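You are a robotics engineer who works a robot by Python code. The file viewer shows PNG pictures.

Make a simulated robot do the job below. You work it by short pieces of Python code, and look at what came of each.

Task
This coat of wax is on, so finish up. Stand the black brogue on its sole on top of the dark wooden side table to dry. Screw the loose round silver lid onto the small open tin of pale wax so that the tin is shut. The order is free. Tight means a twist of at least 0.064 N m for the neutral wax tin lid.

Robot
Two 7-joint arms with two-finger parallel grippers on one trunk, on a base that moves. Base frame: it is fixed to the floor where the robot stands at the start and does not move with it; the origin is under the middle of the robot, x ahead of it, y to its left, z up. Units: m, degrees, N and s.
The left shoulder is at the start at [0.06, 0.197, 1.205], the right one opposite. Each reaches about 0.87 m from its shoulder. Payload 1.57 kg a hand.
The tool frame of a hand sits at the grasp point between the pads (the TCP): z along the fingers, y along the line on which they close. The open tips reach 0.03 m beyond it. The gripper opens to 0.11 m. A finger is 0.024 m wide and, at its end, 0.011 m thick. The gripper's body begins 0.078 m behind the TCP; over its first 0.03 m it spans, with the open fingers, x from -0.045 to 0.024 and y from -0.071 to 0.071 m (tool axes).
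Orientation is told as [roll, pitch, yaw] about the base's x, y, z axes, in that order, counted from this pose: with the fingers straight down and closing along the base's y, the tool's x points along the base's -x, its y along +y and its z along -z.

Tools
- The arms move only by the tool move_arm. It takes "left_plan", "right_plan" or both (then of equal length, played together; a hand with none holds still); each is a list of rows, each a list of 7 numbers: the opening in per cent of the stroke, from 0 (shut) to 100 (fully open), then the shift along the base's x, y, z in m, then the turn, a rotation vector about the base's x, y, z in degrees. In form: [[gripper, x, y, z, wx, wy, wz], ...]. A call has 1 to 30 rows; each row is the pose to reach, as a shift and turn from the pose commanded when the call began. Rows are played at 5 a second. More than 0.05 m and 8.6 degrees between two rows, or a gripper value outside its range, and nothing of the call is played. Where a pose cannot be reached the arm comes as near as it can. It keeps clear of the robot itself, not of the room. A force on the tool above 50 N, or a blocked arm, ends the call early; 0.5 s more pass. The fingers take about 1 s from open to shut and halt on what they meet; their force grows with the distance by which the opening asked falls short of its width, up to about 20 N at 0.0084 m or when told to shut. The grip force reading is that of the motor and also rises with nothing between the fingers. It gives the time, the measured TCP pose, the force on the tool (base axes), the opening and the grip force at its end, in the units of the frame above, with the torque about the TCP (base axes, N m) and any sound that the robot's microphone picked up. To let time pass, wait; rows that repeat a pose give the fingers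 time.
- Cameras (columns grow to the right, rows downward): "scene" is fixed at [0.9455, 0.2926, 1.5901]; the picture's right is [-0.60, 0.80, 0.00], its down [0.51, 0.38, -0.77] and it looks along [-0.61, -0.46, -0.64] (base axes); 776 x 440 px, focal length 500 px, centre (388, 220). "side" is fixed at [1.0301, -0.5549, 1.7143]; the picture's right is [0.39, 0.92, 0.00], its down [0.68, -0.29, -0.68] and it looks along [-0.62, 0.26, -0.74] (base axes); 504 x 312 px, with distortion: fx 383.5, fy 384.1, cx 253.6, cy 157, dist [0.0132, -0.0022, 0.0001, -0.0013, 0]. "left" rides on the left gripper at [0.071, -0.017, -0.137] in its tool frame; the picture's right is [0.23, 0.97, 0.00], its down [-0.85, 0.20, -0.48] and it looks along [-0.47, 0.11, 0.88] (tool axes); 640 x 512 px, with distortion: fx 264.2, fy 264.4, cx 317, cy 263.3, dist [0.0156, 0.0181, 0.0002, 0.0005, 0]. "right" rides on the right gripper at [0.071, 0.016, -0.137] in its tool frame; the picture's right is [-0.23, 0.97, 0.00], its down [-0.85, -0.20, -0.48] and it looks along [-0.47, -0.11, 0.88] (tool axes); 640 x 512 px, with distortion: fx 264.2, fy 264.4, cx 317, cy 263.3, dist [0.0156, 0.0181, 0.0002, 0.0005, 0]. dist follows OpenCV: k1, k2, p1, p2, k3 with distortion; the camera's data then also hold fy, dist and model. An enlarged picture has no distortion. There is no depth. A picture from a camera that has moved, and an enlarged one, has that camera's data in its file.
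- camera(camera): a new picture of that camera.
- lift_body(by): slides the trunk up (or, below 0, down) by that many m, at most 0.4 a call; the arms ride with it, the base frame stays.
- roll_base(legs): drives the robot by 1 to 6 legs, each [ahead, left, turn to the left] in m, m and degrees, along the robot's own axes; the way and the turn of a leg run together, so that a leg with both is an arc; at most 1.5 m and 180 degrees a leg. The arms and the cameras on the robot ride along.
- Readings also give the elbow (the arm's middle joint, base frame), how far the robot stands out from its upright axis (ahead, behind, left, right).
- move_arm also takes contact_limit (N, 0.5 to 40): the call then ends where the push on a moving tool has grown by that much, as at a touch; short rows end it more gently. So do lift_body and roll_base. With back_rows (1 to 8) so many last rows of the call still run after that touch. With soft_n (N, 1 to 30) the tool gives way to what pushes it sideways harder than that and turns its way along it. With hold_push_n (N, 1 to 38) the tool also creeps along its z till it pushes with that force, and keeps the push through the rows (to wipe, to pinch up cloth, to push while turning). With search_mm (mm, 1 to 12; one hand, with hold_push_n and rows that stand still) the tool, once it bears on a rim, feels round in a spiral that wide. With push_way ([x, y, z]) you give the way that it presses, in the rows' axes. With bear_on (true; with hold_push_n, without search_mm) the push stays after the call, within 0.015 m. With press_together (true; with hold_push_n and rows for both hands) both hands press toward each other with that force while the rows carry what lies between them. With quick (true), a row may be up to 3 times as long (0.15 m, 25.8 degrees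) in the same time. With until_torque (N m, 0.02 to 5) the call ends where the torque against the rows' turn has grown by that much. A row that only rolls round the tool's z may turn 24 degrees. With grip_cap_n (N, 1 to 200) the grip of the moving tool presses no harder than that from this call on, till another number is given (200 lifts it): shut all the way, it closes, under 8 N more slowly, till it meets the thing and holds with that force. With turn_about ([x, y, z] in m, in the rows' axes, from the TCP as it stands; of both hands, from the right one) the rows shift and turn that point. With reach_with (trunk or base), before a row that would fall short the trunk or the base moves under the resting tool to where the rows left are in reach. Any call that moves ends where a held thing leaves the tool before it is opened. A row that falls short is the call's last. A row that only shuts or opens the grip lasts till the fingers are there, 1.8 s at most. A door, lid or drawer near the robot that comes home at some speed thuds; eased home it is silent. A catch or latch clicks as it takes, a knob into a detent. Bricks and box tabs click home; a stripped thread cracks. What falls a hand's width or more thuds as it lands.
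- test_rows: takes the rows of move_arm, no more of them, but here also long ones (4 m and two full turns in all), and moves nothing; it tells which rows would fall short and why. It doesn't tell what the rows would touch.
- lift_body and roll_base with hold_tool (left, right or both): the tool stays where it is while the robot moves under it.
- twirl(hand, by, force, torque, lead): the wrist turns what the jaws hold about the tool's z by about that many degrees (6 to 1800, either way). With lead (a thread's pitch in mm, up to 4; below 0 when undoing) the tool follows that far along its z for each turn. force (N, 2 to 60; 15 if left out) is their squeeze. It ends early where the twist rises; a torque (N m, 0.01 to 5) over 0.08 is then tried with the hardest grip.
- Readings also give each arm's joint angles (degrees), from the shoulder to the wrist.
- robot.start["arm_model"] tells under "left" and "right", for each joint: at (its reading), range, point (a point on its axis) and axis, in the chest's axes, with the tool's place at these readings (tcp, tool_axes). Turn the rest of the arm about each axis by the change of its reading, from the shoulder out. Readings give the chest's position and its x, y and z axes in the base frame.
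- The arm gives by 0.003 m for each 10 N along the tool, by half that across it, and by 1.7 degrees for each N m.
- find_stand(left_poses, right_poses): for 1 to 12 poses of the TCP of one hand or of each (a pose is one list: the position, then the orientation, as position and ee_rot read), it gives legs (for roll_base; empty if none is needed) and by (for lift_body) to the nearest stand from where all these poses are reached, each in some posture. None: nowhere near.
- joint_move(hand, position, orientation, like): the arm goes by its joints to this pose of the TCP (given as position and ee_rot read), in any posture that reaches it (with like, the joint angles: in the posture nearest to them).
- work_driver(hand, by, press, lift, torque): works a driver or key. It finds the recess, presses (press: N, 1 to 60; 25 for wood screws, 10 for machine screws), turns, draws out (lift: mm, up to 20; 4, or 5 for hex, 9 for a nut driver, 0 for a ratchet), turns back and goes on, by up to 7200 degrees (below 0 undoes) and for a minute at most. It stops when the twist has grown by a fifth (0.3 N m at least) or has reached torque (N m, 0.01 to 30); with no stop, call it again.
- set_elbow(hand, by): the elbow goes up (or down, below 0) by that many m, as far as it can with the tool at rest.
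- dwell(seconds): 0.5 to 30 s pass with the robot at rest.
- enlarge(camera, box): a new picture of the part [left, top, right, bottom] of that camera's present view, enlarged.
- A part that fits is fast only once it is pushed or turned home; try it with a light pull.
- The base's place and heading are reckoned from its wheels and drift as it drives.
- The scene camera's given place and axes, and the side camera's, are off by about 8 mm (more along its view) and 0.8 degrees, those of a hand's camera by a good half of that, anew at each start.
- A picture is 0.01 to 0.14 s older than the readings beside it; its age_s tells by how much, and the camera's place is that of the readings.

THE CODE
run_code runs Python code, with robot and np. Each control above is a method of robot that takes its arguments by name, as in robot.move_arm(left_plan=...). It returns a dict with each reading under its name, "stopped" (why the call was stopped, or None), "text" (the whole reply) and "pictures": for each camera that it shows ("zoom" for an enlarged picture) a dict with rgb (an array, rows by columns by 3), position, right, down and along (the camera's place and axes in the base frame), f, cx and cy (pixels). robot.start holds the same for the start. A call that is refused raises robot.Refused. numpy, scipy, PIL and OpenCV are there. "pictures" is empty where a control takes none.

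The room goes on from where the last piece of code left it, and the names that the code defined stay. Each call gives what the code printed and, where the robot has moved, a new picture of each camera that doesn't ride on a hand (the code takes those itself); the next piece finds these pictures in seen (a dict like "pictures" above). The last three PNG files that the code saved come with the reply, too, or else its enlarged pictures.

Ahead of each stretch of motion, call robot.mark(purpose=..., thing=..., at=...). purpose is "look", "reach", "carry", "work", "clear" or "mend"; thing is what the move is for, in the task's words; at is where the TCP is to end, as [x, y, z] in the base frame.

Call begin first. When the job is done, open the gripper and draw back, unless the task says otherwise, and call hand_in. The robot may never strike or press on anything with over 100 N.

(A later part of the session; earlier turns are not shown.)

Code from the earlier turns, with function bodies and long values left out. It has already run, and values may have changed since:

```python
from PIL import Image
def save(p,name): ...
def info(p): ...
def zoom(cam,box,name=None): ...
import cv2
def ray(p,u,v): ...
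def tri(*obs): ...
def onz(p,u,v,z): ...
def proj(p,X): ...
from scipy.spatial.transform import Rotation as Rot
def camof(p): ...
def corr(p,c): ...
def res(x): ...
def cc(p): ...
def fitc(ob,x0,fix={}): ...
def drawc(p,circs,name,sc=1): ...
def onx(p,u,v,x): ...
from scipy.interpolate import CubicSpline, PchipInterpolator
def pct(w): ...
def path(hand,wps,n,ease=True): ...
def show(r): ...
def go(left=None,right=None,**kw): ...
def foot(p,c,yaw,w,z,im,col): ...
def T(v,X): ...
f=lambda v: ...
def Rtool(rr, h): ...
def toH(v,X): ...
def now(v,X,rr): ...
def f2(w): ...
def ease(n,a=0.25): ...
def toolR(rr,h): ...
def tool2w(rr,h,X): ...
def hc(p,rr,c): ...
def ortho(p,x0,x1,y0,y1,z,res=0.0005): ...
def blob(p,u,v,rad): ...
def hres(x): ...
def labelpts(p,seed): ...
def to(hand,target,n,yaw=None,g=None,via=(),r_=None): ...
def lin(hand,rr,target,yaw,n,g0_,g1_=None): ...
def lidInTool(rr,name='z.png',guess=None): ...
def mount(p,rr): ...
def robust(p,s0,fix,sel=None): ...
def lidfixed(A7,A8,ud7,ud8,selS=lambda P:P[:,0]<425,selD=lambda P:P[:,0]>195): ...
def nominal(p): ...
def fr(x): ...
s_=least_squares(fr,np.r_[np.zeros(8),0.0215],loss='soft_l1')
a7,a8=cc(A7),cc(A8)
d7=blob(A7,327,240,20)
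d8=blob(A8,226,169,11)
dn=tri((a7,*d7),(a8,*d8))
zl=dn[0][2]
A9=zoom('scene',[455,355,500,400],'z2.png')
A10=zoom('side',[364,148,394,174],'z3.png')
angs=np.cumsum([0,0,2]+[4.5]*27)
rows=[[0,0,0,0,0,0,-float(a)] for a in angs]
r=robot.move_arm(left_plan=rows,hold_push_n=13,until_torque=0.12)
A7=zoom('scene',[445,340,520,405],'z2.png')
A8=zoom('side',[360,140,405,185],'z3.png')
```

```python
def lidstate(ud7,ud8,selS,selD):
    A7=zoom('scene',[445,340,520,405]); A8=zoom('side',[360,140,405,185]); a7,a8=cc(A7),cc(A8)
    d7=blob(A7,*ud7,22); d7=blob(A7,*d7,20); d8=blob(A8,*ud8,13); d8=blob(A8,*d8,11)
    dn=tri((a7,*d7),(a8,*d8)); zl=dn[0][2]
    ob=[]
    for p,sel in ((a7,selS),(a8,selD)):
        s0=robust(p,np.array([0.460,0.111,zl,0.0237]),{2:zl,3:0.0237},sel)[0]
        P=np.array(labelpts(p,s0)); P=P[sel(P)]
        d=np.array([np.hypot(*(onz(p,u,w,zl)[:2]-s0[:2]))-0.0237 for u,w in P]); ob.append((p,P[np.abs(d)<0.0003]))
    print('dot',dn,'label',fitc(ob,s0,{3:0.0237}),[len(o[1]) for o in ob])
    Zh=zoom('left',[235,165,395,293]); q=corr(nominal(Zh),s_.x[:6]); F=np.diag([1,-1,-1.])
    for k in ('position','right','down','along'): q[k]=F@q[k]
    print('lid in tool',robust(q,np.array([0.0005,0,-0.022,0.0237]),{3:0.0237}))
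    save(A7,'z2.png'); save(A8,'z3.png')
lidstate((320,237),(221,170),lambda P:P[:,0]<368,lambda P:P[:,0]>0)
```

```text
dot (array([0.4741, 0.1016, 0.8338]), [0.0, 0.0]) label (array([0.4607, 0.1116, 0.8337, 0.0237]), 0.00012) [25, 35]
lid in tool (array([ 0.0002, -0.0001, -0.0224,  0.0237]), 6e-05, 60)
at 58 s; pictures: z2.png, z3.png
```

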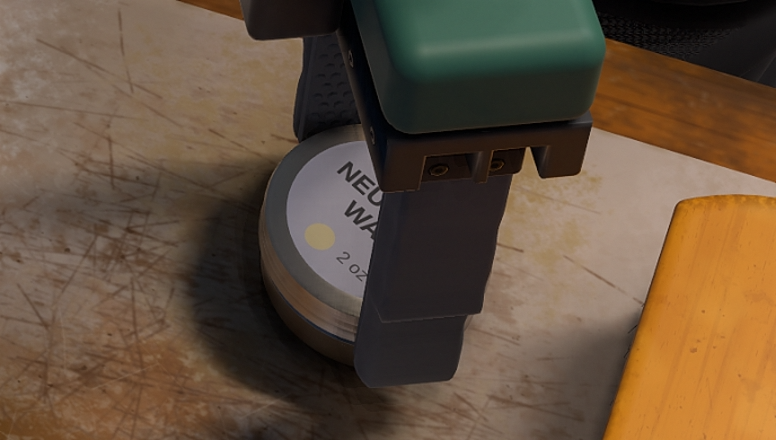

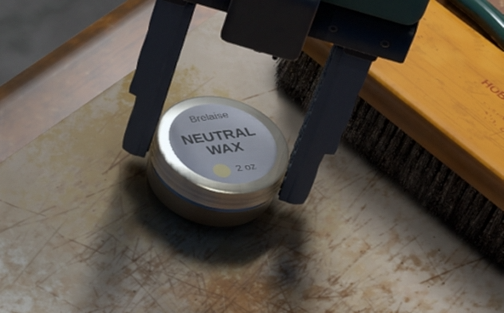

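```python
robot.mark(purpose='work',thing='silver lid',at=[0.458,0.110,0.848])
angs=np.cumsum([0,2]+[4.5]*15+[2.5])
rows=[[0,0,0,0,0,0,-float(a)] for a in angs]
r=robot.move_arm(left_plan=rows,hold_push_n=9,until_torque=0.16,bear_on=True); show(r); rL13=r
print(r['text'][-300:])
yaw=r['left_ee_rot'][2]; th=np.arctan2(0.1016-0.1116,0.4741-0.4607)+np.radians(yaw+47.6)
D=np.array([0.4605+0.0167*np.cos(th),0.1112+0.0167*np.sin(th),0.8335])
A7=zoom('scene',[445,340,520,405],'z2.png'); A8=zoom('side',[360,140,405,185],'z3.png')
print(proj(cc(A7),D),proj(cc(A8),D))
```

```text
left [0.4581, 0.1086, 0.8496] [0.5, 0.0, -119.0] F [-0.9, 0.9, 12.1] T [-0.01, 0.04, 0.14] w 0.0579 g 20.1 [14.1, 57.7, 32.1, 108.2, -58.1, 31.6, -61.2]
right [0.3317, -0.5048, 1.1031] [-0.5, -9.0, -73.0] F [-0.1, 0.4, -1.7] T [-0.01, -0.04, 0.01] w 0.11 g 0.1 [-9.3, 26.8, -67.2, 113.1, 27.9, 50.3, 2.3]
t 62.9 stopped None {}
nts allow a turn about the tool's z of: [120.0, -280.0]
trunk travel left (down, up): [-0.7, 0.29]
robot x, y, heading: [0.0042, 0.0032, 0.2]
stands out: [0.52, 0.324, 0.31, 0.539]
chest position: [0.0013, -0.0014, 1.2038]
chest axes: [[1.0, 0.0, -0.0007], [0.0, 1.0, 0.0011], [0.0007, -0.0011, 1.0]]
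[334.64489055 172.3081744 ] [184.3791778  145.45406026]
at 63 s; pictures: scene, side, z2.png, z3.png
```

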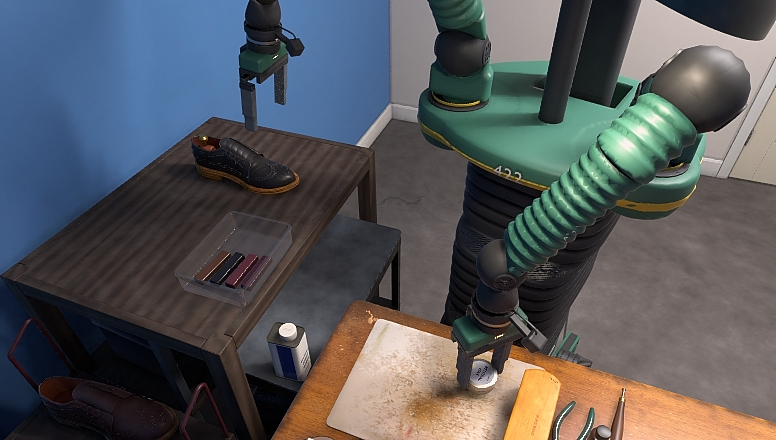

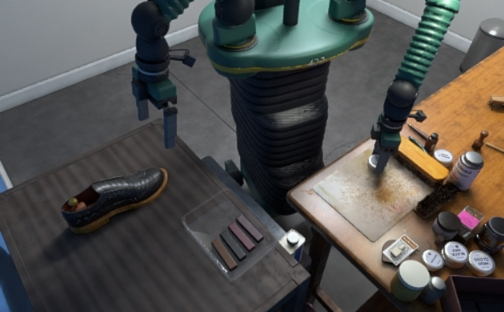

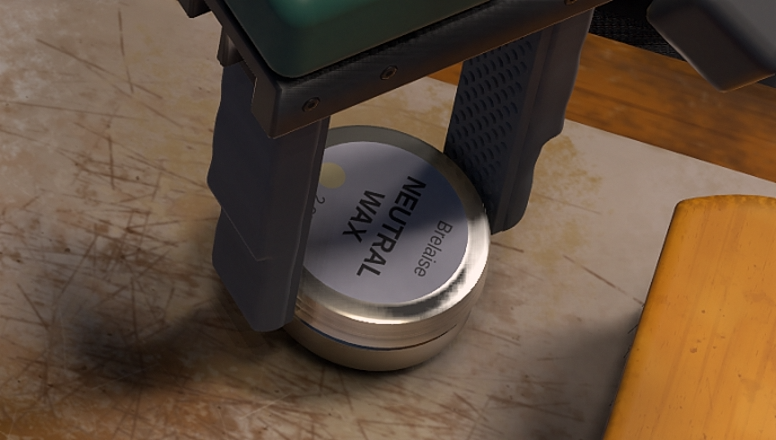

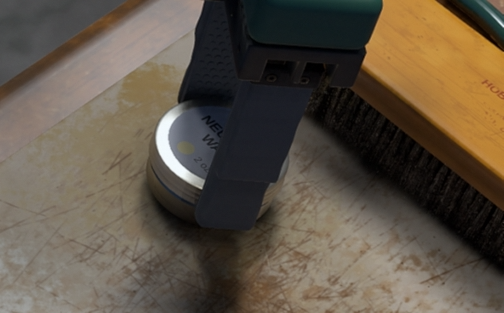

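```python
a7,a8=cc(A7),cc(A8)
d8=blob(A8,185,148,12); d8=blob(A8,*d8,11)
ob=[]
for p,sel in ((a7,lambda P:P[:,0]>335),(a8,lambda P:(P[:,0]<205)&(P[:,1]>110))):
    s0=robust(p,np.array([0.462,0.110,0.8335,0.0237]),{2:0.8335,3:0.0237},sel)[0]; print(s0)
    P=np.array(labelpts(p,s0)); P=P[sel(P)]
    d=np.array([np.hypot(*(onz(p,u,w,0.8335)[:2]-s0[:2]))-0.0237 for u,w in P]); ob.append((p,P[np.abs(d)<0.0003]))
fc=fitc(ob,s0,{3:0.0237}); print(fc,[len(o[1]) for o in ob])
for z in (0.833,0.8338): 
    c=fitc(ob[:1],[0.462,0.11,z,0.0237],{2:z,3:0.0237})[0]; dd=onz(a8,*d8,z); print(z,c,dd,np.hypot(*(dd[:2]-c[:2])))
print('dot',tri((a7,332,175.5),(a8,*d8)))
A11=zoom('scene',[463,358,503,398],'z2.png')
im=np.asarray(Image.open('z2.png'))/255.; Image.fromarray((255*im**0.6).astype('uint8')).save('z2.png')
A12=zoom('side',[364,148,394,174],'z3.png')
im=np.asarray(Image.open('z3.png'))/255.; Image.fromarray((255*im**0.6).astype('uint8')).save('z3.png')
drawc(a7,[(fc[0],(255,0,0))],'o1.png')
```

```text
[0.462  0.1102 0.8335 0.0237]
[0.4615 0.1111 0.8335 0.0237]
(array([0.4624, 0.1104, 0.8343, 0.0237]), 0.00021) [29, 16]
0.833 [0.4617 0.1101 0.833  0.0237] [0.456  0.0952 0.833 ] 0.015953056133543808
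0.8338 [0.4622 0.1103 0.8338 0.0237] [0.4565 0.0946 0.8338] 0.016702694393420467
dot (array([0.4561, 0.0951, 0.8331]), [0.0001, 0.0001])
at 63 s; pictures: z2.png, z3.png, o1.png
```

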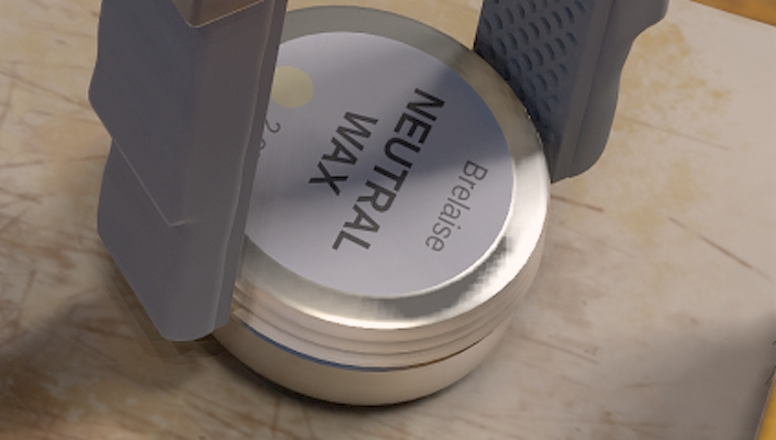

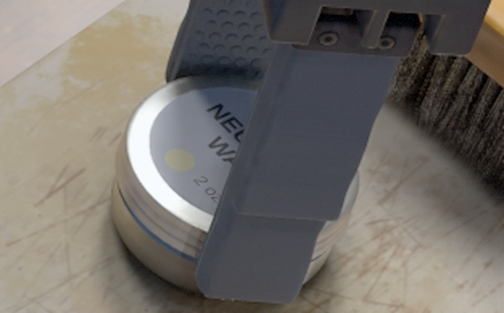

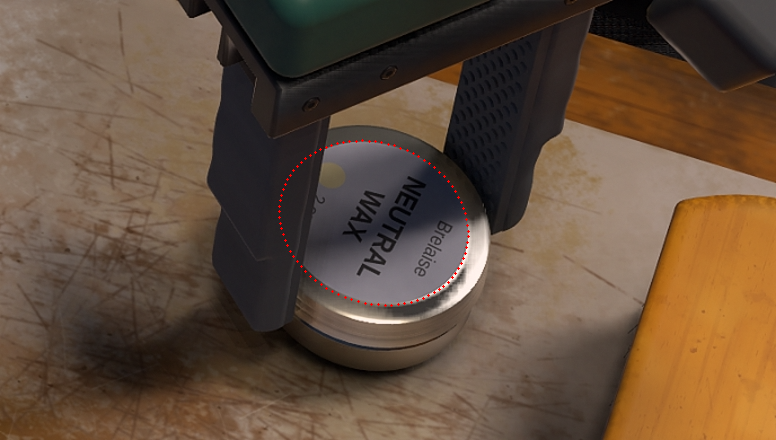

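```python
def unwrap(p,c,ph0,ph1,rad=0.029):
    ph=np.radians(np.linspace(ph0,ph1,200)); zs=np.arange(0.838,0.802,-0.0001)
    uv=np.array([[proj(p,[c[0]+rad*np.cos(a),c[1]+rad*np.sin(a),z]) for a in ph] for z in zs]).astype('float32')
    im=cv2.remap(np.asarray(p['rgb']).astype('uint8'),uv[...,0],uv[...,1],cv2.INTER_CUBIC)
    return (255*(im/255.)**0.55).astype('uint8')
outs=[]
for p,sel,g_,ph in ((cc(A9),lambda P:P[:,0]<425,(0.4593,0.1118),(-25,25)),(cc(A11),lambda P:P[:,0]>285,(0.4622,0.1103),(-25,25)),(cc(A10),lambda P:P[:,0]>0,(0.4593,0.1119),(-125,-60)),(cc(A12),lambda P:(P[:,0]<215)&(P[:,1]>100),(0.462,0.111),(-125,-60))):
    c=robust(p,np.array([*g_,0.8338,0.0237]),{2:0.8338,3:0.0237},sel); print(c); outs.append(unwrap(p,c[0],*ph))
Image.fromarray(np.hstack(outs)).save('o1.png')
```

```text
(array([0.4593, 0.1119, 0.8338, 0.0237]), 9e-05, 27)
(array([0.4622, 0.1105, 0.8338, 0.0237]), 0.00011, 28)
(array([0.4594, 0.1119, 0.8338, 0.0237]), 0.0001, 35)
(array([0.4618, 0.1109, 0.8338, 0.0237]), 8e-05, 19)
at 63 s; pictures: o1.png
```

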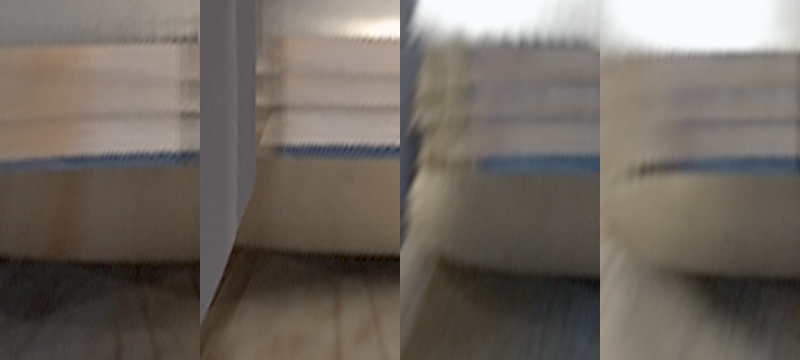

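```python
robot.mark(purpose='work',thing='silver lid',at=[0.458,0.109,0.849])
angs=[0,1.5,4,6.5,9,10]
r=robot.move_arm(left_plan=[[0,0,0,0,0,0,-float(a)] for a in angs],hold_push_n=17,until_torque=0.09,bear_on=True); show(r); rL14=r
Zh=zoom('left',[235,165,395,293],'z.png'); q=corr(nominal(Zh),s_.x[:6]); F=np.diag([1,-1,-1.])
for k in ('position','right','down','along'): q[k]=F@q[k]
print('lid in tool',robust(q,np.array([0.0005,0,-0.022,0.0237]),{3:0.0237}))
A13=zoom('scene',[463,358,503,398],'z2.png')
im=np.asarray(Image.open('z2.png'))/255.; Image.fromarray((255*im**0.6).astype('uint8')).save('z2.png')
```

```text
left [0.4598, 0.1091, 0.8465] [0.8, 0.0, -128.9] F [-1.4, -0.4, 14.4] T [-0.01, -0.01, 0.07] w 0.0581 g 19.9 [15.2, 58.7, 33.2, 108.1, -60.4, 32.1, -69.5]
right [0.3317, -0.5049, 1.103] [-0.5, -9.0, -73.0] F [0.6, 0.6, -0.4] T [-0.04, 0.04, -0.01] w 0.11 g 0.0 [-9.3, 26.8, -67.2, 113.0, 27.9, 50.3, 2.3]
t 64.6 stopped None {}
lid in tool (array([ 0.0001, -0.0001, -0.0192,  0.0237]), 8e-05, 57)
at 65 s; pictures: scene, side, z.png, z2.png
```

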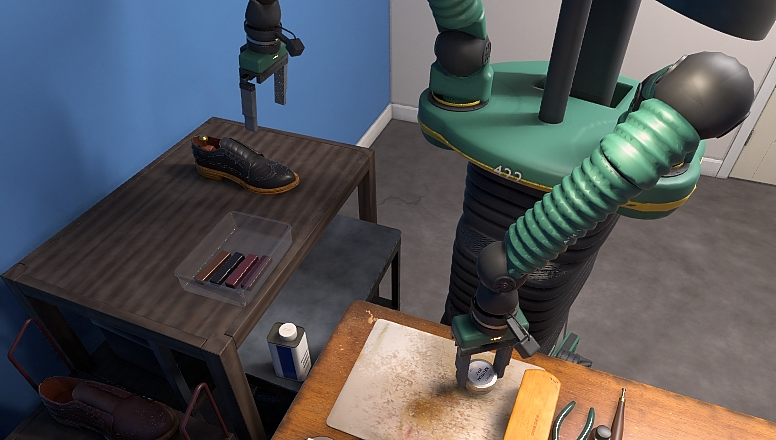

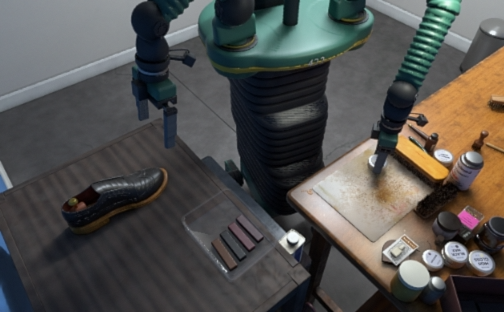

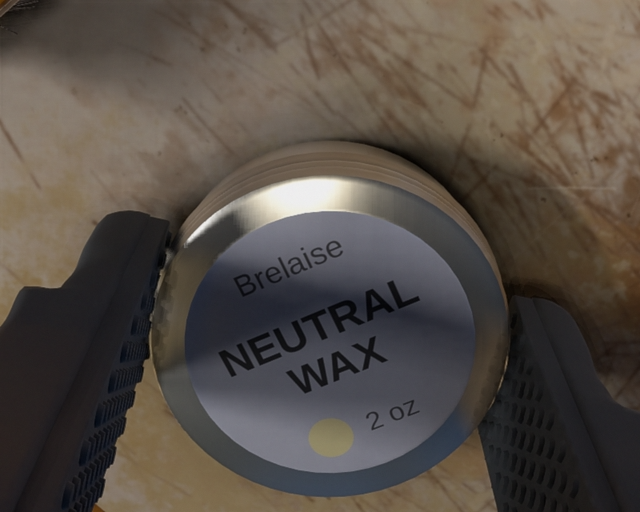

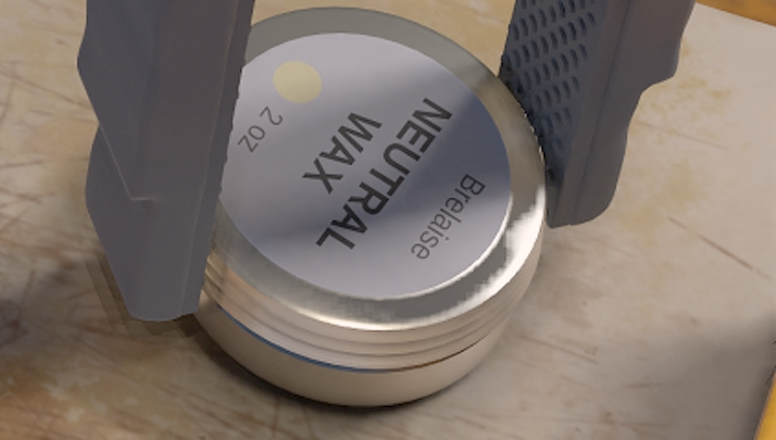

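```python
A14=zoom('side',[364,148,394,174],'z3.png')
im=np.asarray(Image.open('z3.png'))/255.; Image.fromarray((255*im**0.6).astype('uint8')).save('z3.png')
def dotc(p,u,v,rad):
    im=cv2.GaussianBlur(np.asarray(p['rgb']).astype('float32'),(0,0),1.5); s=((im[...,0]+im[...,1])/2-im[...,2])/(im.sum(-1)/3+5)
    yy,xx=np.mgrid[:s.shape[0],:s.shape[1]]; m=(xx-u)**2+(yy-v)**2<rad**2
    lo=np.median(s[m&((xx-u)**2+(yy-v)**2>(0.85*rad)**2)]); hi=s[int(v),int(u)]
    k=m&(s>(lo+hi)/2); return xx[k].mean(),yy[k].mean(),k.sum()
d13=dotc(A13,297,82,32); gu=proj(cc(A14),onz(cc(A13),*d13[:2],0.8335)); d14=dotc(A14,*gu,21)
d9=dotc(A9,349,199,28); d10=dotc(A10,247,196,21)
print(d13,d14,d9,d10)
print('after 201 deg',tri((cc(A9),*d9[:2]),(cc(A10),*d10[:2]))); print('now',tri((cc(A13),*d13[:2]),(cc(A14),*d14[:2])))
import matplotlib; matplotlib.use('Agg'); import matplotlib.pyplot as plt
fig,axs=plt.subplots(2,1,figsize=(10,8))
for p,sel,g_,nm in ((cc(A9),lambda P:P[:,0]<425,(0.4593,0.1118),'201'),(cc(A11),lambda P:P[:,0]>285,(0.4622,0.1103),'279'),(cc(A13),lambda P:P[:,0]>255,(0.4622,0.1103),'289')):
    c=robust(p,np.array([*g_,0.8338,0.0237]),{2:0.8338,3:0.0237},sel)[0]; u_=unwrap(p,c,2,16).astype(float).mean(1); zs=838-0.1*np.arange(len(u_))
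    axs[0].plot(zs,u_.mean(1),label=nm); axs[1].plot(zs,u_[:,2]-u_[:,0],label=nm)
for a in axs: a.legend(); a.grid(); a.set_xticks(np.arange(802,839,2))
plt.tight_layout(); plt.savefig('o1.png',dpi=90)
```

```text
(np.float64(297.01143583227446), np.float64(81.48856416772554), np.int64(1574)) (np.float64(177.5009708737864), np.float64(154.74563106796117), np.int64(515)) (np.float64(348.8855375096674), np.float64(199.13766434648105), np.int64(1293)) (np.float64(247.6584440227704), np.float64(196.03984819734345), np.int64(527))
after 201 deg (array([0.4739, 0.1036, 0.8339]), [0.0001, 0.0001])
now (array([0.4553, 0.0955, 0.8339]), [0.0001, 0.0001])
Traceback (most recent call last):
  File "code56", line 13, in <module>
    import matplotlib; matplotlib.use('Agg'); import matplotlib.pyplot as plt
    ^^^^^^^^^^^^^^^^^
ModuleNotFoundError: No module named 'matplotlib'
at 65 s; pictures: z3.png
```

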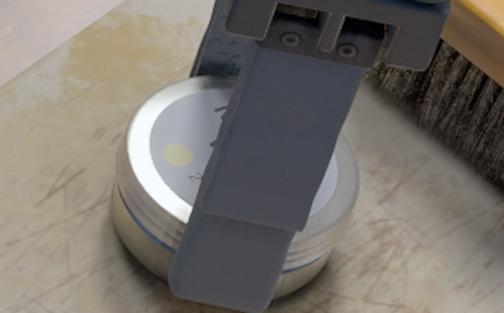

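```python
from scipy.spatial.transform import Slerp
def smooth(t): t=np.clip(t,0,1); return t*t*(3-2*t)
axis_xy=np.array([0.442,0.110]); zL=0.960
def planboth(az,n=22):
    pL=np.array(r['left_position']); RL=Rtool(r,'left'); pR=np.array(r['right_position']); RR=Rtool(r,'right')
    dL=(Rot.from_euler('z',-42,degrees=True)*RL.inv()).as_rotvec(degrees=True)
    Rg=Rot.from_euler('z',az-180,degrees=True)*Rot.from_euler('y',90,degrees=True); dR=(Rg*RR.inv()).as_rotvec(degrees=True)
    dirv=np.array([np.cos(np.radians(az)),np.sin(np.radians(az)),0]); pre=np.r_[axis_xy,zL-0.0455]-0.07*dirv
    W=np.array([pR,[0.345,-0.30,1.07],[0.37,-0.09,0.965],pre]); s=np.r_[0,np.cumsum(np.linalg.norm(np.diff(W,axis=0),axis=1))]; cs=CubicSpline(s/s[-1],W,bc_type='natural')
    Lr=[];Rr=[]
    for i,t in enumerate(ease(n)):
        u=(i+1)/n
        Lr.append([0,*((axis_xy-pL[:2])*smooth((u-0.2)/0.6)).tolist(),float((zL-pL[2])*smooth(u/0.7)),*(dL*np.clip((u-0.2)/0.7,0,1)).tolist()])
        Rr.append([100-22*t,*(cs(t)-pR).tolist(),*(dR*min(1,t/0.92)).tolist()])
    for A in (Lr,Rr):
        A=np.array([[0]*7]+A); print(np.linalg.norm(np.diff(A[:,1:4],axis=0),axis=1).max().round(3),np.linalg.norm(np.diff(A[:,4:],axis=0),axis=1).max().round(1))
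    return Lr,Rr,Rg,dirv,pre
for az in (50,65,80):
    Lr,Rr,Rg,dirv,pre=planboth(az)
    last=Rr[-1]; Rx=Rr+[[last[0],*(np.array(last[1:4])+dirv*d).tolist(),*last[4:]] for d in (0.035,0.07)]
    print(az,robot.test_rows(left_plan=Lr+[Lr[-1]]*2,right_plan=Rx)['text'])
```

```text
0.011 5.6
0.037 7.3
50 every row is in reach
0.011 5.6
0.036 6.9
65 every row is in reach
0.011 5.6
0.037 6.7
80 every row is in reach
at 65 s; pictures: scene, side
```

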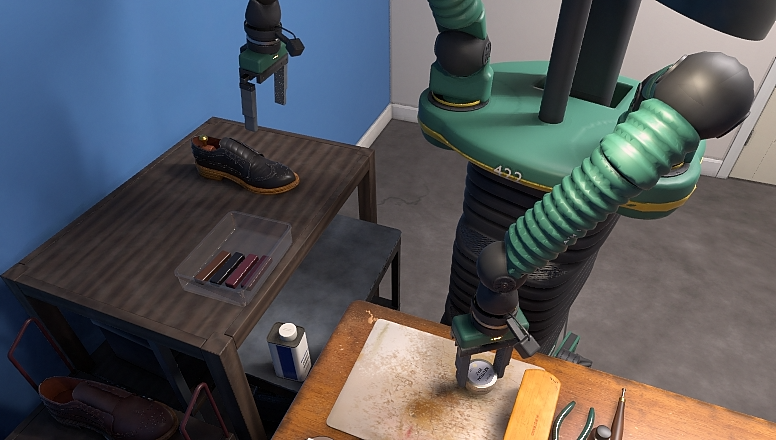

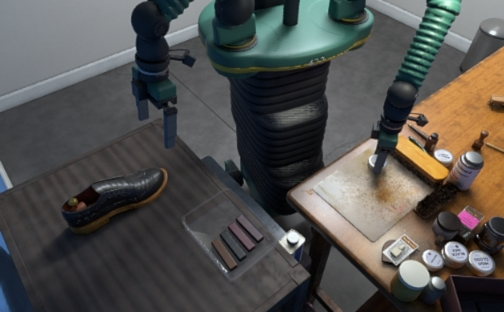

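```python
Lr,Rr,Rg,dirv,pre=planboth(65)
robot.mark(purpose='reach',thing='tin of pale wax (to hold it while the lid is tightened)',at=pre.round(3).tolist())
r=robot.move_arm(left_plan=Lr+[Lr[-1]],right_plan=Rr+[Rr[-1]]); show(r); rH=r
RH=robot.camera(camera='right')['pictures']['right']; save(RH,'r1.png')
H1=zoom('scene',[400,250,560,390],'z2.png'); H2=zoom('side',[330,85,430,175],'z3.png')
```

```text
0.011 5.6
0.036 6.9
left [0.4432, 0.111, 0.9539] [-0.3, 0.0, -42.8] F [0.3, -1.2, -1.3] T [0.0, 0.03, 0.0] w 0.0581 g 19.5 [10.2, 36.6, 27.4, 115.4, -28.5, 34.7, -6.3]
right [0.4148, 0.0468, 0.9142] [23.7, 89.8, -91.2] F [-0.8, 0.3, 0.1] T [-0.03, 0.01, -0.02] w 0.0859 g 0.0 [1.7, 80.7, 5.6, 117.5, 114.5, 92.4, -19.0]
t 70.1 stopped None {}
at 70 s; pictures: scene, side, r1.png, z2.png, z3.png
```

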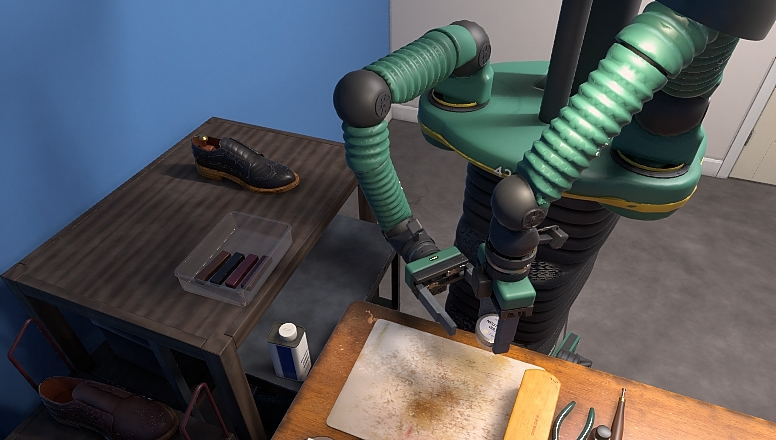

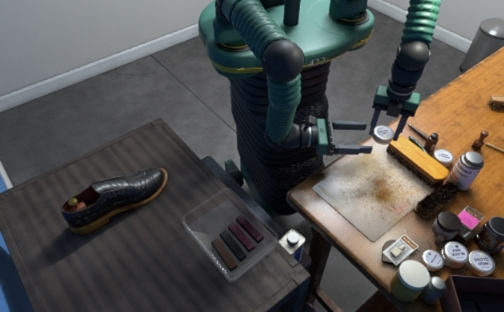

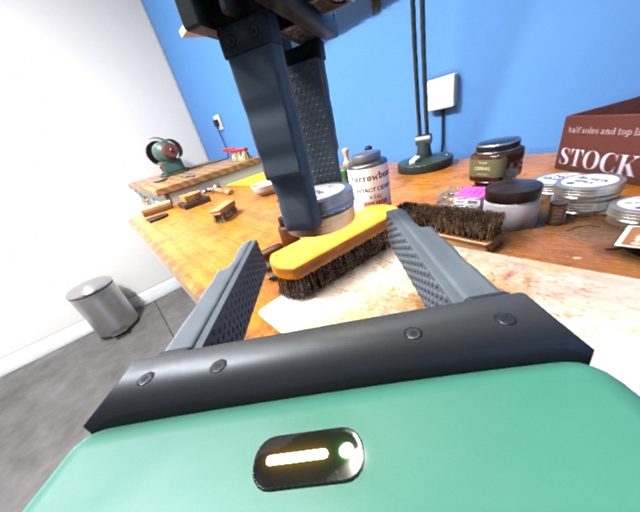

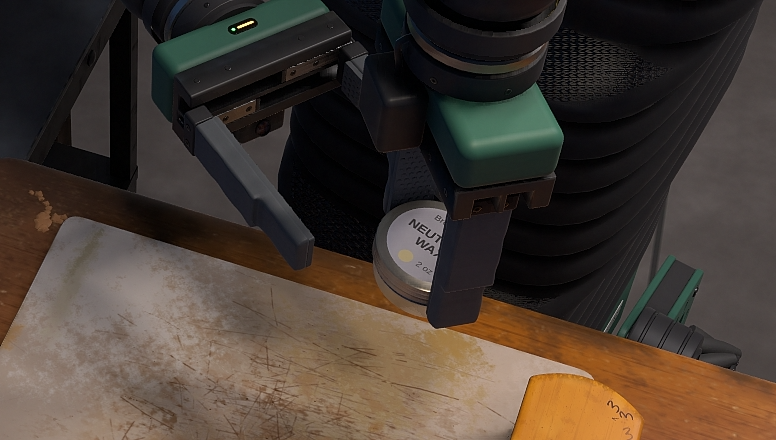

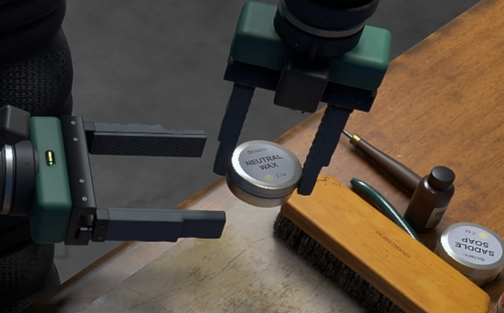

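```python
H1=zoom('scene',[430,300,520,360],'z2.png'); H2=zoom('side',[355,115,410,160],'z3.png')
for n in ('z2.png','z3.png'):
    im=np.asarray(Image.open(n))/255.; Image.fromarray((255*im**0.6).astype('uint8')).save(n)
H3=zoom('right',[225,165,425,290],'z.png')
wr=0.0859/2
for X in ([0.012,wr,0.03],[-0.012,wr,0.03],[0.012,-wr,0.03],[-0.012,-wr,0.03]):
    W=tool2w(rH,'right',X); print(X,W.round(4),proj(cc(H1),W).round(),proj(cc(H2),W).round(),proj(H3,W).round())
```

```text
[0.012, 0.04295, 0.03] [0.4664 0.056  0.9262] [249. 186.] [171. 216.] [499. 207.]
[-0.012, 0.04295, 0.03] [0.4664 0.0559 0.9022] [240. 251.] [158. 256.] [511. 312.]
[0.012, -0.04295, 0.03] [0.3885 0.0921 0.926 ] [557.  44.] [136.  74.] [ 97. 295.]
[-0.012, -0.04295, 0.03] [0.3885 0.0921 0.902 ] [543. 110.] [124. 114.] [133. 390.]
at 70 s; pictures: z2.png, z3.png, z.png
```

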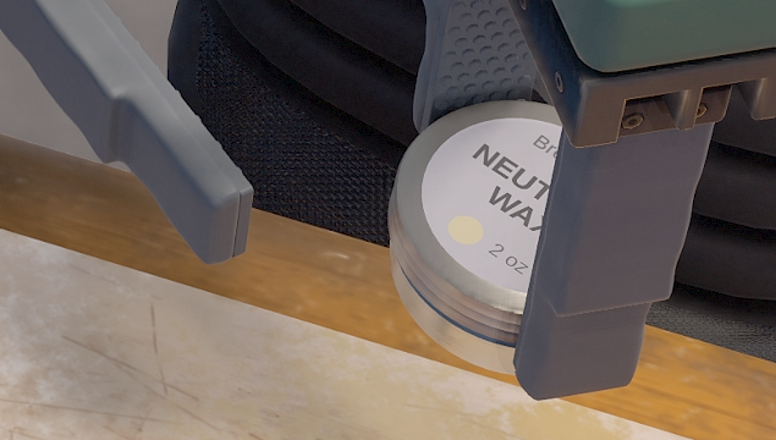

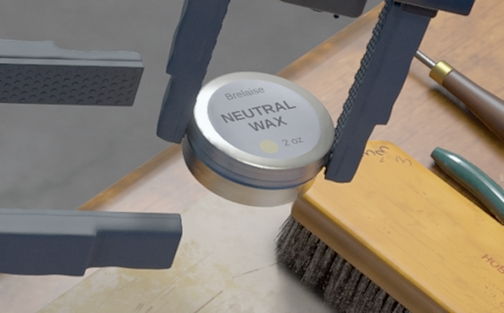

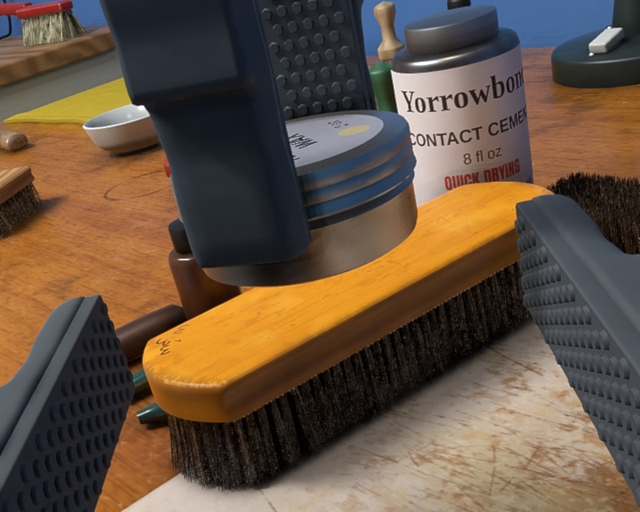

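```python
h1,h2=cc(H1),cc(H2)
tipc=tri((h1,252,190),(h2,180,214)); print('tip corner',tipc,'kin',tool2w(rH,'right',[0.012,wr+0.0005,0.03]).round(4))
dn=tri((h1,*dotc(H1,466,230,23)[:2]),(h2,*dotc(H2,269,147,12)[:2])); print('dot',dn); zl=dn[0][2]
c1=robust(h1,np.array([0.445,0.112,zl,0.0237]),{2:zl,3:0.0237},lambda P:P[:,0]<530); c2=robust(h2,np.array([0.445,0.112,zl,0.0237]),{2:zl,3:0.0237}); print(c1,c2)
print('kin lid top',tool2w(rH,'left',[0,0,0.0192]).round(4))
lidc=(c1[0][:3]+c2[0][:3])/2
offR=tipc[0]-tool2w(rH,'right',[0.012,wr+0.0005,0.03]); print('offR',offR.round(4))
tgt=lidc-[0,0,0.0117+0.0025+0.012]-offR; print('target (right readings)',tgt.round(4),'shift',(tgt-rH['right_position']).round(4))
# cross-check with the right hand camera, pads as reference
print('H3 dot ray at that height',onz(H3,352,130,zl-offR[2]), dn[0]-offR, proj(H3,dn[0]-offR))
```

```text
tip corner (array([0.4688, 0.0581, 0.9288]), [0.0, 0.0]) kin [0.4668 0.0558 0.9262]
dot (array([0.4595, 0.1049, 0.9413]), [0.0001, 0.0001])
(array([0.4448, 0.113 , 0.9413, 0.0237]), 8e-05, 27) (array([0.4451, 0.113 , 0.9413, 0.0237]), 0.00029, 31)
kin lid top [0.4431 0.1109 0.9347]
offR [0.002  0.0023 0.0026]
target (right readings) [0.443  0.1107 0.9125] shift [ 0.0282  0.0639 -0.0017]
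H3 dot ray at that height [0.4598 0.1023 0.9387] [0.45754301 0.10255913 0.938665  ] [343.46797051 132.72683118]
at 70 s; pictures: none, as the robot has not moved
```

```python
sh_=tgt-rH['right_position']
robot.mark(purpose='reach',thing='tin of pale wax (to hold it while the lid is tightened)',at=tgt.round(3).tolist())
rows=[[78-11*t,*(sh_[:2]*t).tolist(),float(sh_[2]*min(1,2*t)),0,0,0] for t in ease(7)]
r=robot.move_arm(right_plan=rows+[rows[-1]]); show(r); rH2=r
H1=zoom('scene',[455,305,530,365],'z2.png'); H2=zoom('side',[355,115,410,160],'z3.png')
for n in ('z2.png','z3.png'):
    im=np.asarray(Image.open(n))/255.; Image.fromarray((255*im**0.6).astype('uint8')).save(n)
H3=zoom('right',[225,175,425,300],'z.png')
```

```text
left [0.4428, 0.1113, 0.9542] [-0.4, 0.2, -42.6] F [-0.1, 0.8, -0.6] T [0.05, 0.02, 0.01] w 0.0581 g 19.8 [10.4, 36.3, 27.6, 115.5, -28.3, 34.9, -6.4]
right [0.4433, 0.1112, 0.911] [-99.1, 89.9, 145.8] F [0.3, -0.8, 0.1] T [-0.01, 0.04, 0.0] w 0.0732 g 0.2 [-3.4, 81.4, 12.2, 110.5, 122.1, 85.8, -16.2]
t 71.8 stopped None {}
at 72 s; pictures: scene, side, z2.png, z3.png, z.png
```

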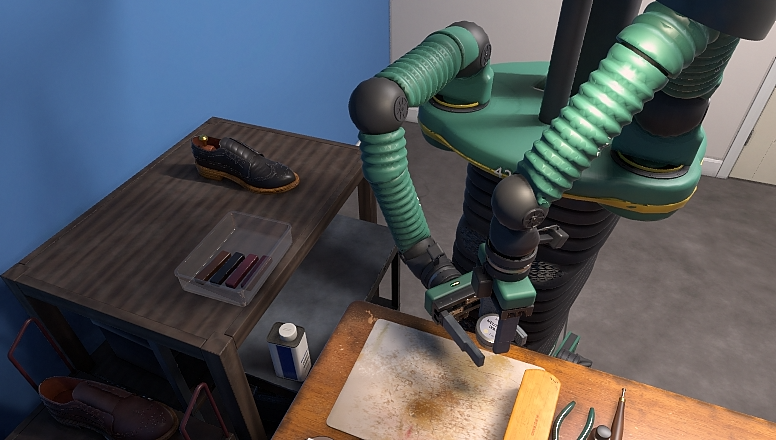

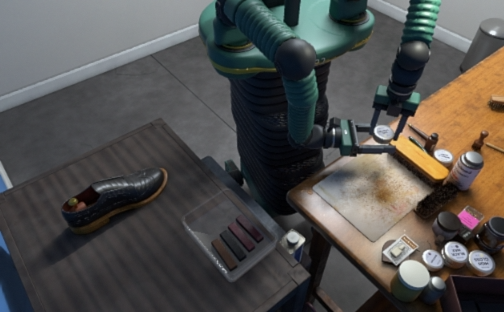

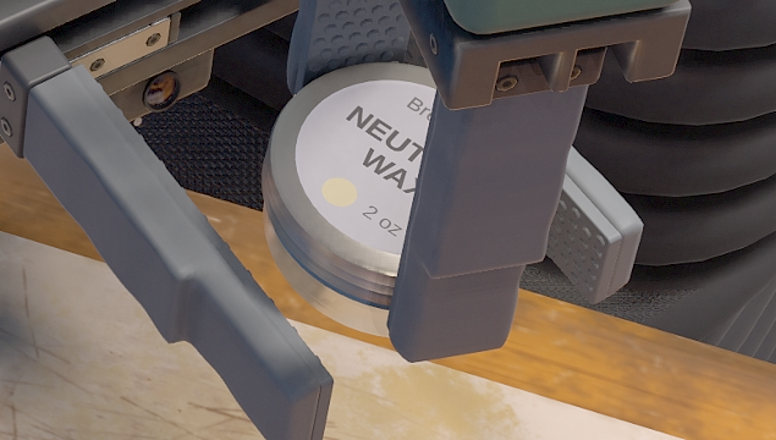

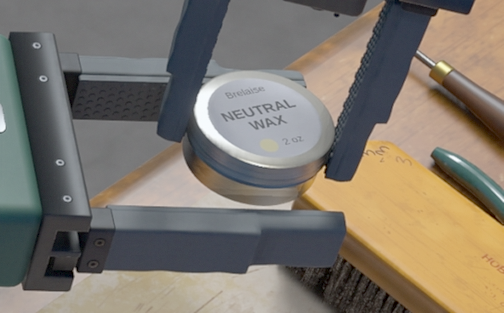

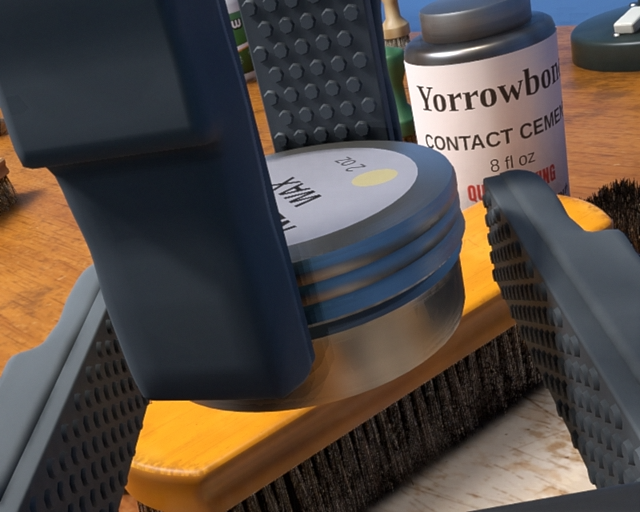

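```python
h1,h2=cc(H1),cc(H2)
t1_=tri((h1,333,378),(h2,344,212)); t2_=tri((h1,621,237),(h2,304,82)); print(t1_,t2_)
dn=tri((h1,*dotc(H1,340,192,23)[:2]),(h2,*dotc(H2,269,146,12)[:2])); print('dot',dn); zl=dn[0][2]
c1=robust(h1,np.array([0.445,0.113,zl,0.0237]),{2:zl,3:0.0237},lambda P:P[:,0]<400); c2=robust(h2,np.array([0.445,0.113,zl,0.0237]),{2:zl,3:0.0237}); print(c1,c2)
lidc=(c1[0][:3]+c2[0][:3])/2; mid=(t1_[0]+t2_[0])/2
ey=toolR(rH2,'right').apply([0,1,0]); print('lateral off',(lidc-mid)@ey,'along',(lidc-mid)@dirv,'lid top above finger top',lidc[2]-t1_[0][2],lidc[2]-t2_[0][2],'sep',np.linalg.norm(t1_[0]-t2_[0]))
```

```text
(array([0.4917, 0.1233, 0.9259]), [0.0006, 0.0006]) (array([0.4211, 0.156 , 0.9256]), [0.0, 0.0])
dot (array([0.4591, 0.1051, 0.9416]), [0.0001, 0.0001])
(array([0.4444, 0.1132, 0.9416, 0.0237]), 5e-05, 24) (array([0.4447, 0.1132, 0.9416, 0.0237]), 0.00026, 29)
lateral off 0.00046176156717523233 along -0.028979867368746692 lid top above finger top 0.015700000000000047 0.016000000000000014 sep 0.07780578384670389
at 72 s; pictures: none, as the robot has not moved
```

```python
robot.mark(purpose='reach',thing='tin of pale wax (to hold it while the lid is tightened)',at=[0.4435,0.111,0.912])
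d=(ey*0.0004+[0,0,0.0008]).tolist()
r=robot.move_arm(right_plan=[[60,*d,0,0,0],[0,*d,0,0,0]],grip_cap_n=12); show(r)
if 0.053<r['right_width']<0.061 and r['right_grasp_force']>8:
    robot.mark(purpose='work',thing='silver lid',at=r['left_position'])
    angs=np.cumsum([1]*4+[1.5]*6+[2]*20)
    r=robot.move_arm(left_plan=[[0,0,0,0,0,0,-float(a)] for a in angs],until_torque=0.15); show(r)
H1=zoom('scene',[455,305,530,365],'z2.png'); H2=zoom('side',[355,115,410,160],'z3.png')
for n in ('z2.png','z3.png'):
    im=np.asarray(Image.open(n))/255.; Image.fromarray((255*im**0.6).astype('uint8')).save(n)
H3=zoom('right',[225,175,425,300],'z.png')
```

```text
left [0.4431, 0.111, 0.9541] [-0.3, 0.0, -42.8] F [1.3, -1.8, -1.3] T [-0.04, -0.03, -0.04] w 0.0581 g 20.0 [10.3, 36.3, 27.6, 115.5, -28.3, 34.8, -6.4]
right [0.4434, 0.1105, 0.9116] [68.5, 89.7, -46.4] F [-1.1, 1.5, 0.7] T [-0.05, -0.04, -0.01] w 0.0554 g 11.5 [-3.3, 81.2, 12.2, 110.8, 122.1, 85.8, -16.5]
t 73.2 stopped None {}
left [0.4431, 0.1107, 0.9538] [-0.4, -0.2, -43.4] F [1.7, -2.8, -0.2] T [-0.03, -0.02, -0.09] w 0.0581 g 19.9 [10.6, 36.3, 27.8, 115.7, -28.5, 34.4, -7.0]
right [0.4437, 0.1105, 0.9112] [60.8, 89.8, -54.1] F [-2.9, 1.7, 0.3] T [-0.02, -0.08, 0.1] w 0.0554 g 11.8 [-3.3, 81.2, 12.1, 110.6, 121.9, 85.7, -16.4]
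t 74.2 stopped stopped in row 3 (left hand): the torque grew by the amount asked; the commanded pose is now the measured one {}
at 74 s; pictures: scene, side, z2.png, z3.png, z.png
```

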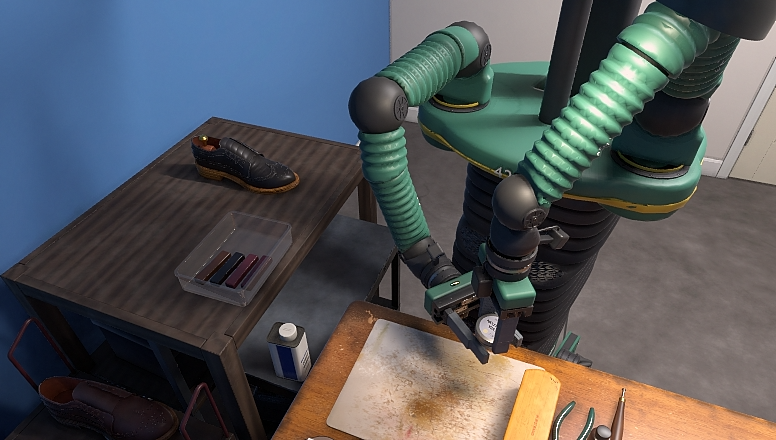

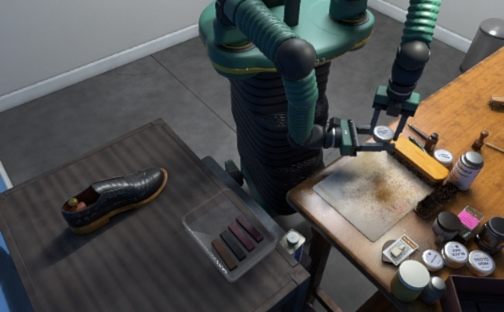

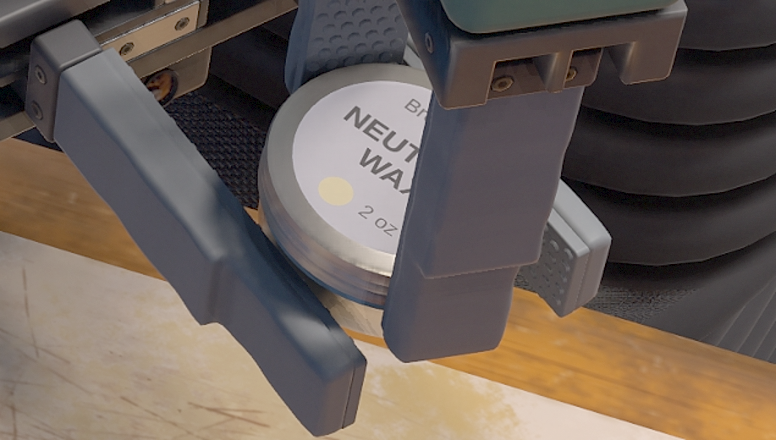

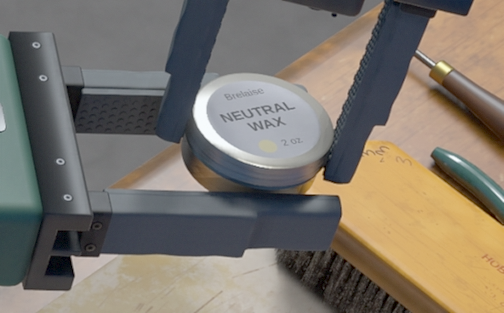

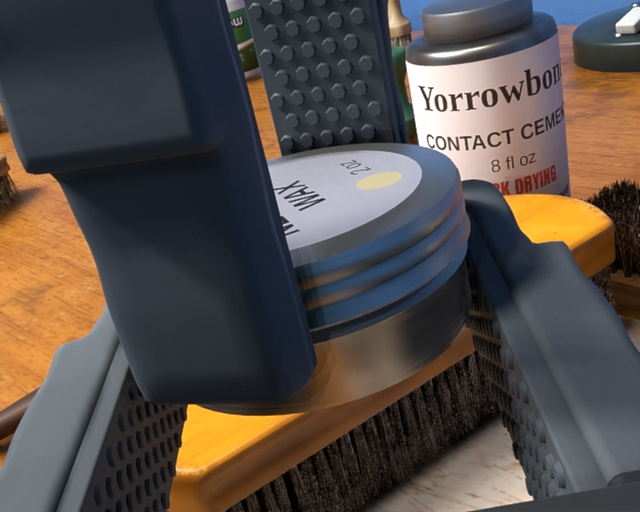

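```python
robot.mark(purpose='work',thing='silver lid',at=r['left_position'])
r=robot.move_arm(left_plan=[[0,0,0,0,0,0,-a] for a in (0.7,1.4,2.0,2.4,2.4)]); show(r)
```

```text
left [0.4432, 0.1111, 0.9543] [-0.6, -0.4, -45.1] F [1.1, -2.3, -0.6] T [-0.07, -0.05, 0.29] w 0.0581 g 20.1 [11.3, 36.4, 28.4, 115.7, -28.6, 34.6, -8.8]
right [0.4436, 0.1107, 0.9118] [65.8, 90.0, -49.7] F [-1.0, 1.3, 0.6] T [-0.04, -0.06, -0.25] w 0.0554 g 11.6 [-3.3, 81.2, 12.4, 111.0, 122.6, 85.9, -16.9]
t 75.4 stopped None {}
at 75 s; pictures: scene, side
```

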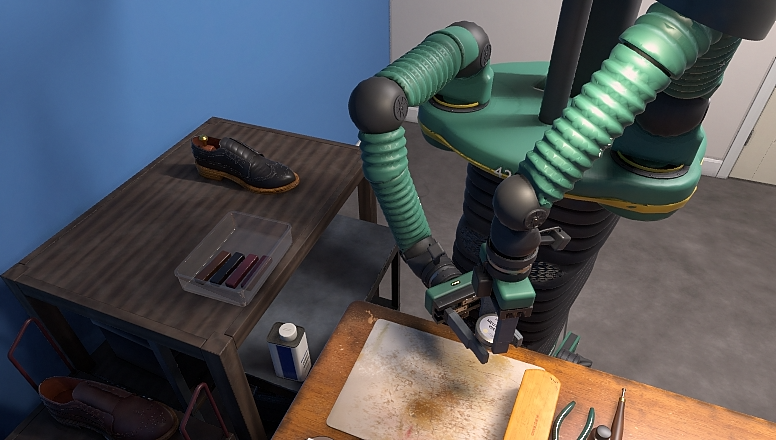

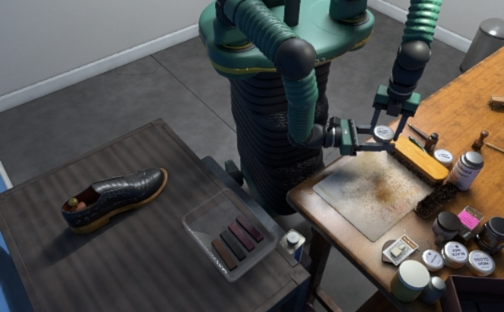

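```python
pR=np.array(r['right_position']); pL=np.array(r['left_position'])
robot.mark(purpose='clear',thing='tin of pale wax',at=(pR-0.10*dirv).round(3).tolist())
rows=[[58,0,0,0,0,0,0],[70,0,0,0,0,0,0]]+[[70+20*t,*(-0.10*dirv*t).tolist(),0,0,0] for t in ease(6)]
r=robot.move_arm(right_plan=rows); show(r)
pR=np.array(r['right_position']); pL=np.array(r['left_position'])
if abs(r['left_width']-0.058)<0.002 and r['stopped'] is None:
    goalR=np.array([0.37,-0.17,1.03]); goalL=np.array([0.438,0.119,0.857])
    dR=(Rot.from_euler('z',-100,degrees=True)*Rot.from_euler('y',35,degrees=True)*Rtool(r,'right').inv()).as_rotvec(degrees=True)
    dL=(Rot.from_euler('z',r['left_ee_rot'][2],degrees=True)*Rtool(r,'left').inv()).as_rotvec(degrees=True)
    Lr=[[0,*((goalL-pL)*t).tolist(),*(dL*t).tolist()] for t in ease(11)]
    Rr=[[90+10*t,*((goalR-pR)*t).tolist(),*(dR*t).tolist()] for t in ease(11)]
    t=robot.test_rows(left_plan=Lr,right_plan=Rr)['text']; print(t)
    if 'every row' in t:
        robot.mark(purpose='carry',thing='tin of pale wax',at=[0.438,0.119,0.847])
        r=robot.move_arm(left_plan=Lr,right_plan=Rr); show(r)
        r=robot.move_arm(left_plan=[[0,0,0,-0.002*i,0,0,0] for i in range(1,9)],contact_limit=2.5); show(r)
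A15=zoom('scene',[455,335,545,410],'z2.png')
```

```text
left [0.4437, 0.1114, 0.9537] [-0.6, -0.2, -45.7] F [-0.6, 0.6, -1.1] T [0.01, 0.02, 0.0] w 0.0581 g 20.1 [11.0, 36.9, 28.1, 115.7, -29.0, 34.3, -8.9]
right [0.3993, 0.0192, 0.9119] [104.2, 89.8, -11.3] F [0.4, 0.4, 0.1] T [0.0, 0.01, -0.02] w 0.0994 g 0.2 [4.7, 82.2, 2.8, 119.3, 110.7, 95.2, -21.4]
t 78.3 stopped None {}
every row is in reach
left [0.4368, 0.1173, 0.8581] [0.2, -0.1, -45.5] F [0.6, -0.3, -0.4] T [0.01, 0.0, 0.0] w 0.0581 g 19.4 [2.2, 49.2, 16.5, 114.5, -37.0, 21.1, -1.8]
right [0.372, -0.1702, 1.0305] [0.0, 35.0, -100.0] F [-0.2, 0.0, -0.2] T [-0.01, 0.01, 0.0] w 0.1083 g 0.1 [-11.9, 21.3, -36.0, 134.4, 59.5, 57.0, 30.1]
t 81.0 stopped None {}
left [0.4363, 0.1181, 0.8468] [0.2, -0.1, -45.5] F [-0.3, 0.3, -0.5] T [0.01, -0.02, 0.02] w 0.0581 g 19.8 [1.4, 50.8, 15.4, 113.9, -37.5, 19.8, -1.3]
right [0.3719, -0.1704, 1.0301] [0.0, 35.0, -100.0] F [-0.1, 0.3, -0.3] T [-0.01, 0.02, -0.02] w 0.1083 g 0.0 [-11.8, 21.4, -36.0, 134.4, 59.5, 57.0, 29.9]
t 83.0 stopped stopped in row 8 (left hand): the force on the tool changed by as much as was asked; the commanded pose now lies on the row's line, as far along as the tool got {}
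at 83 s; pictures: scene, side, z2.png
```

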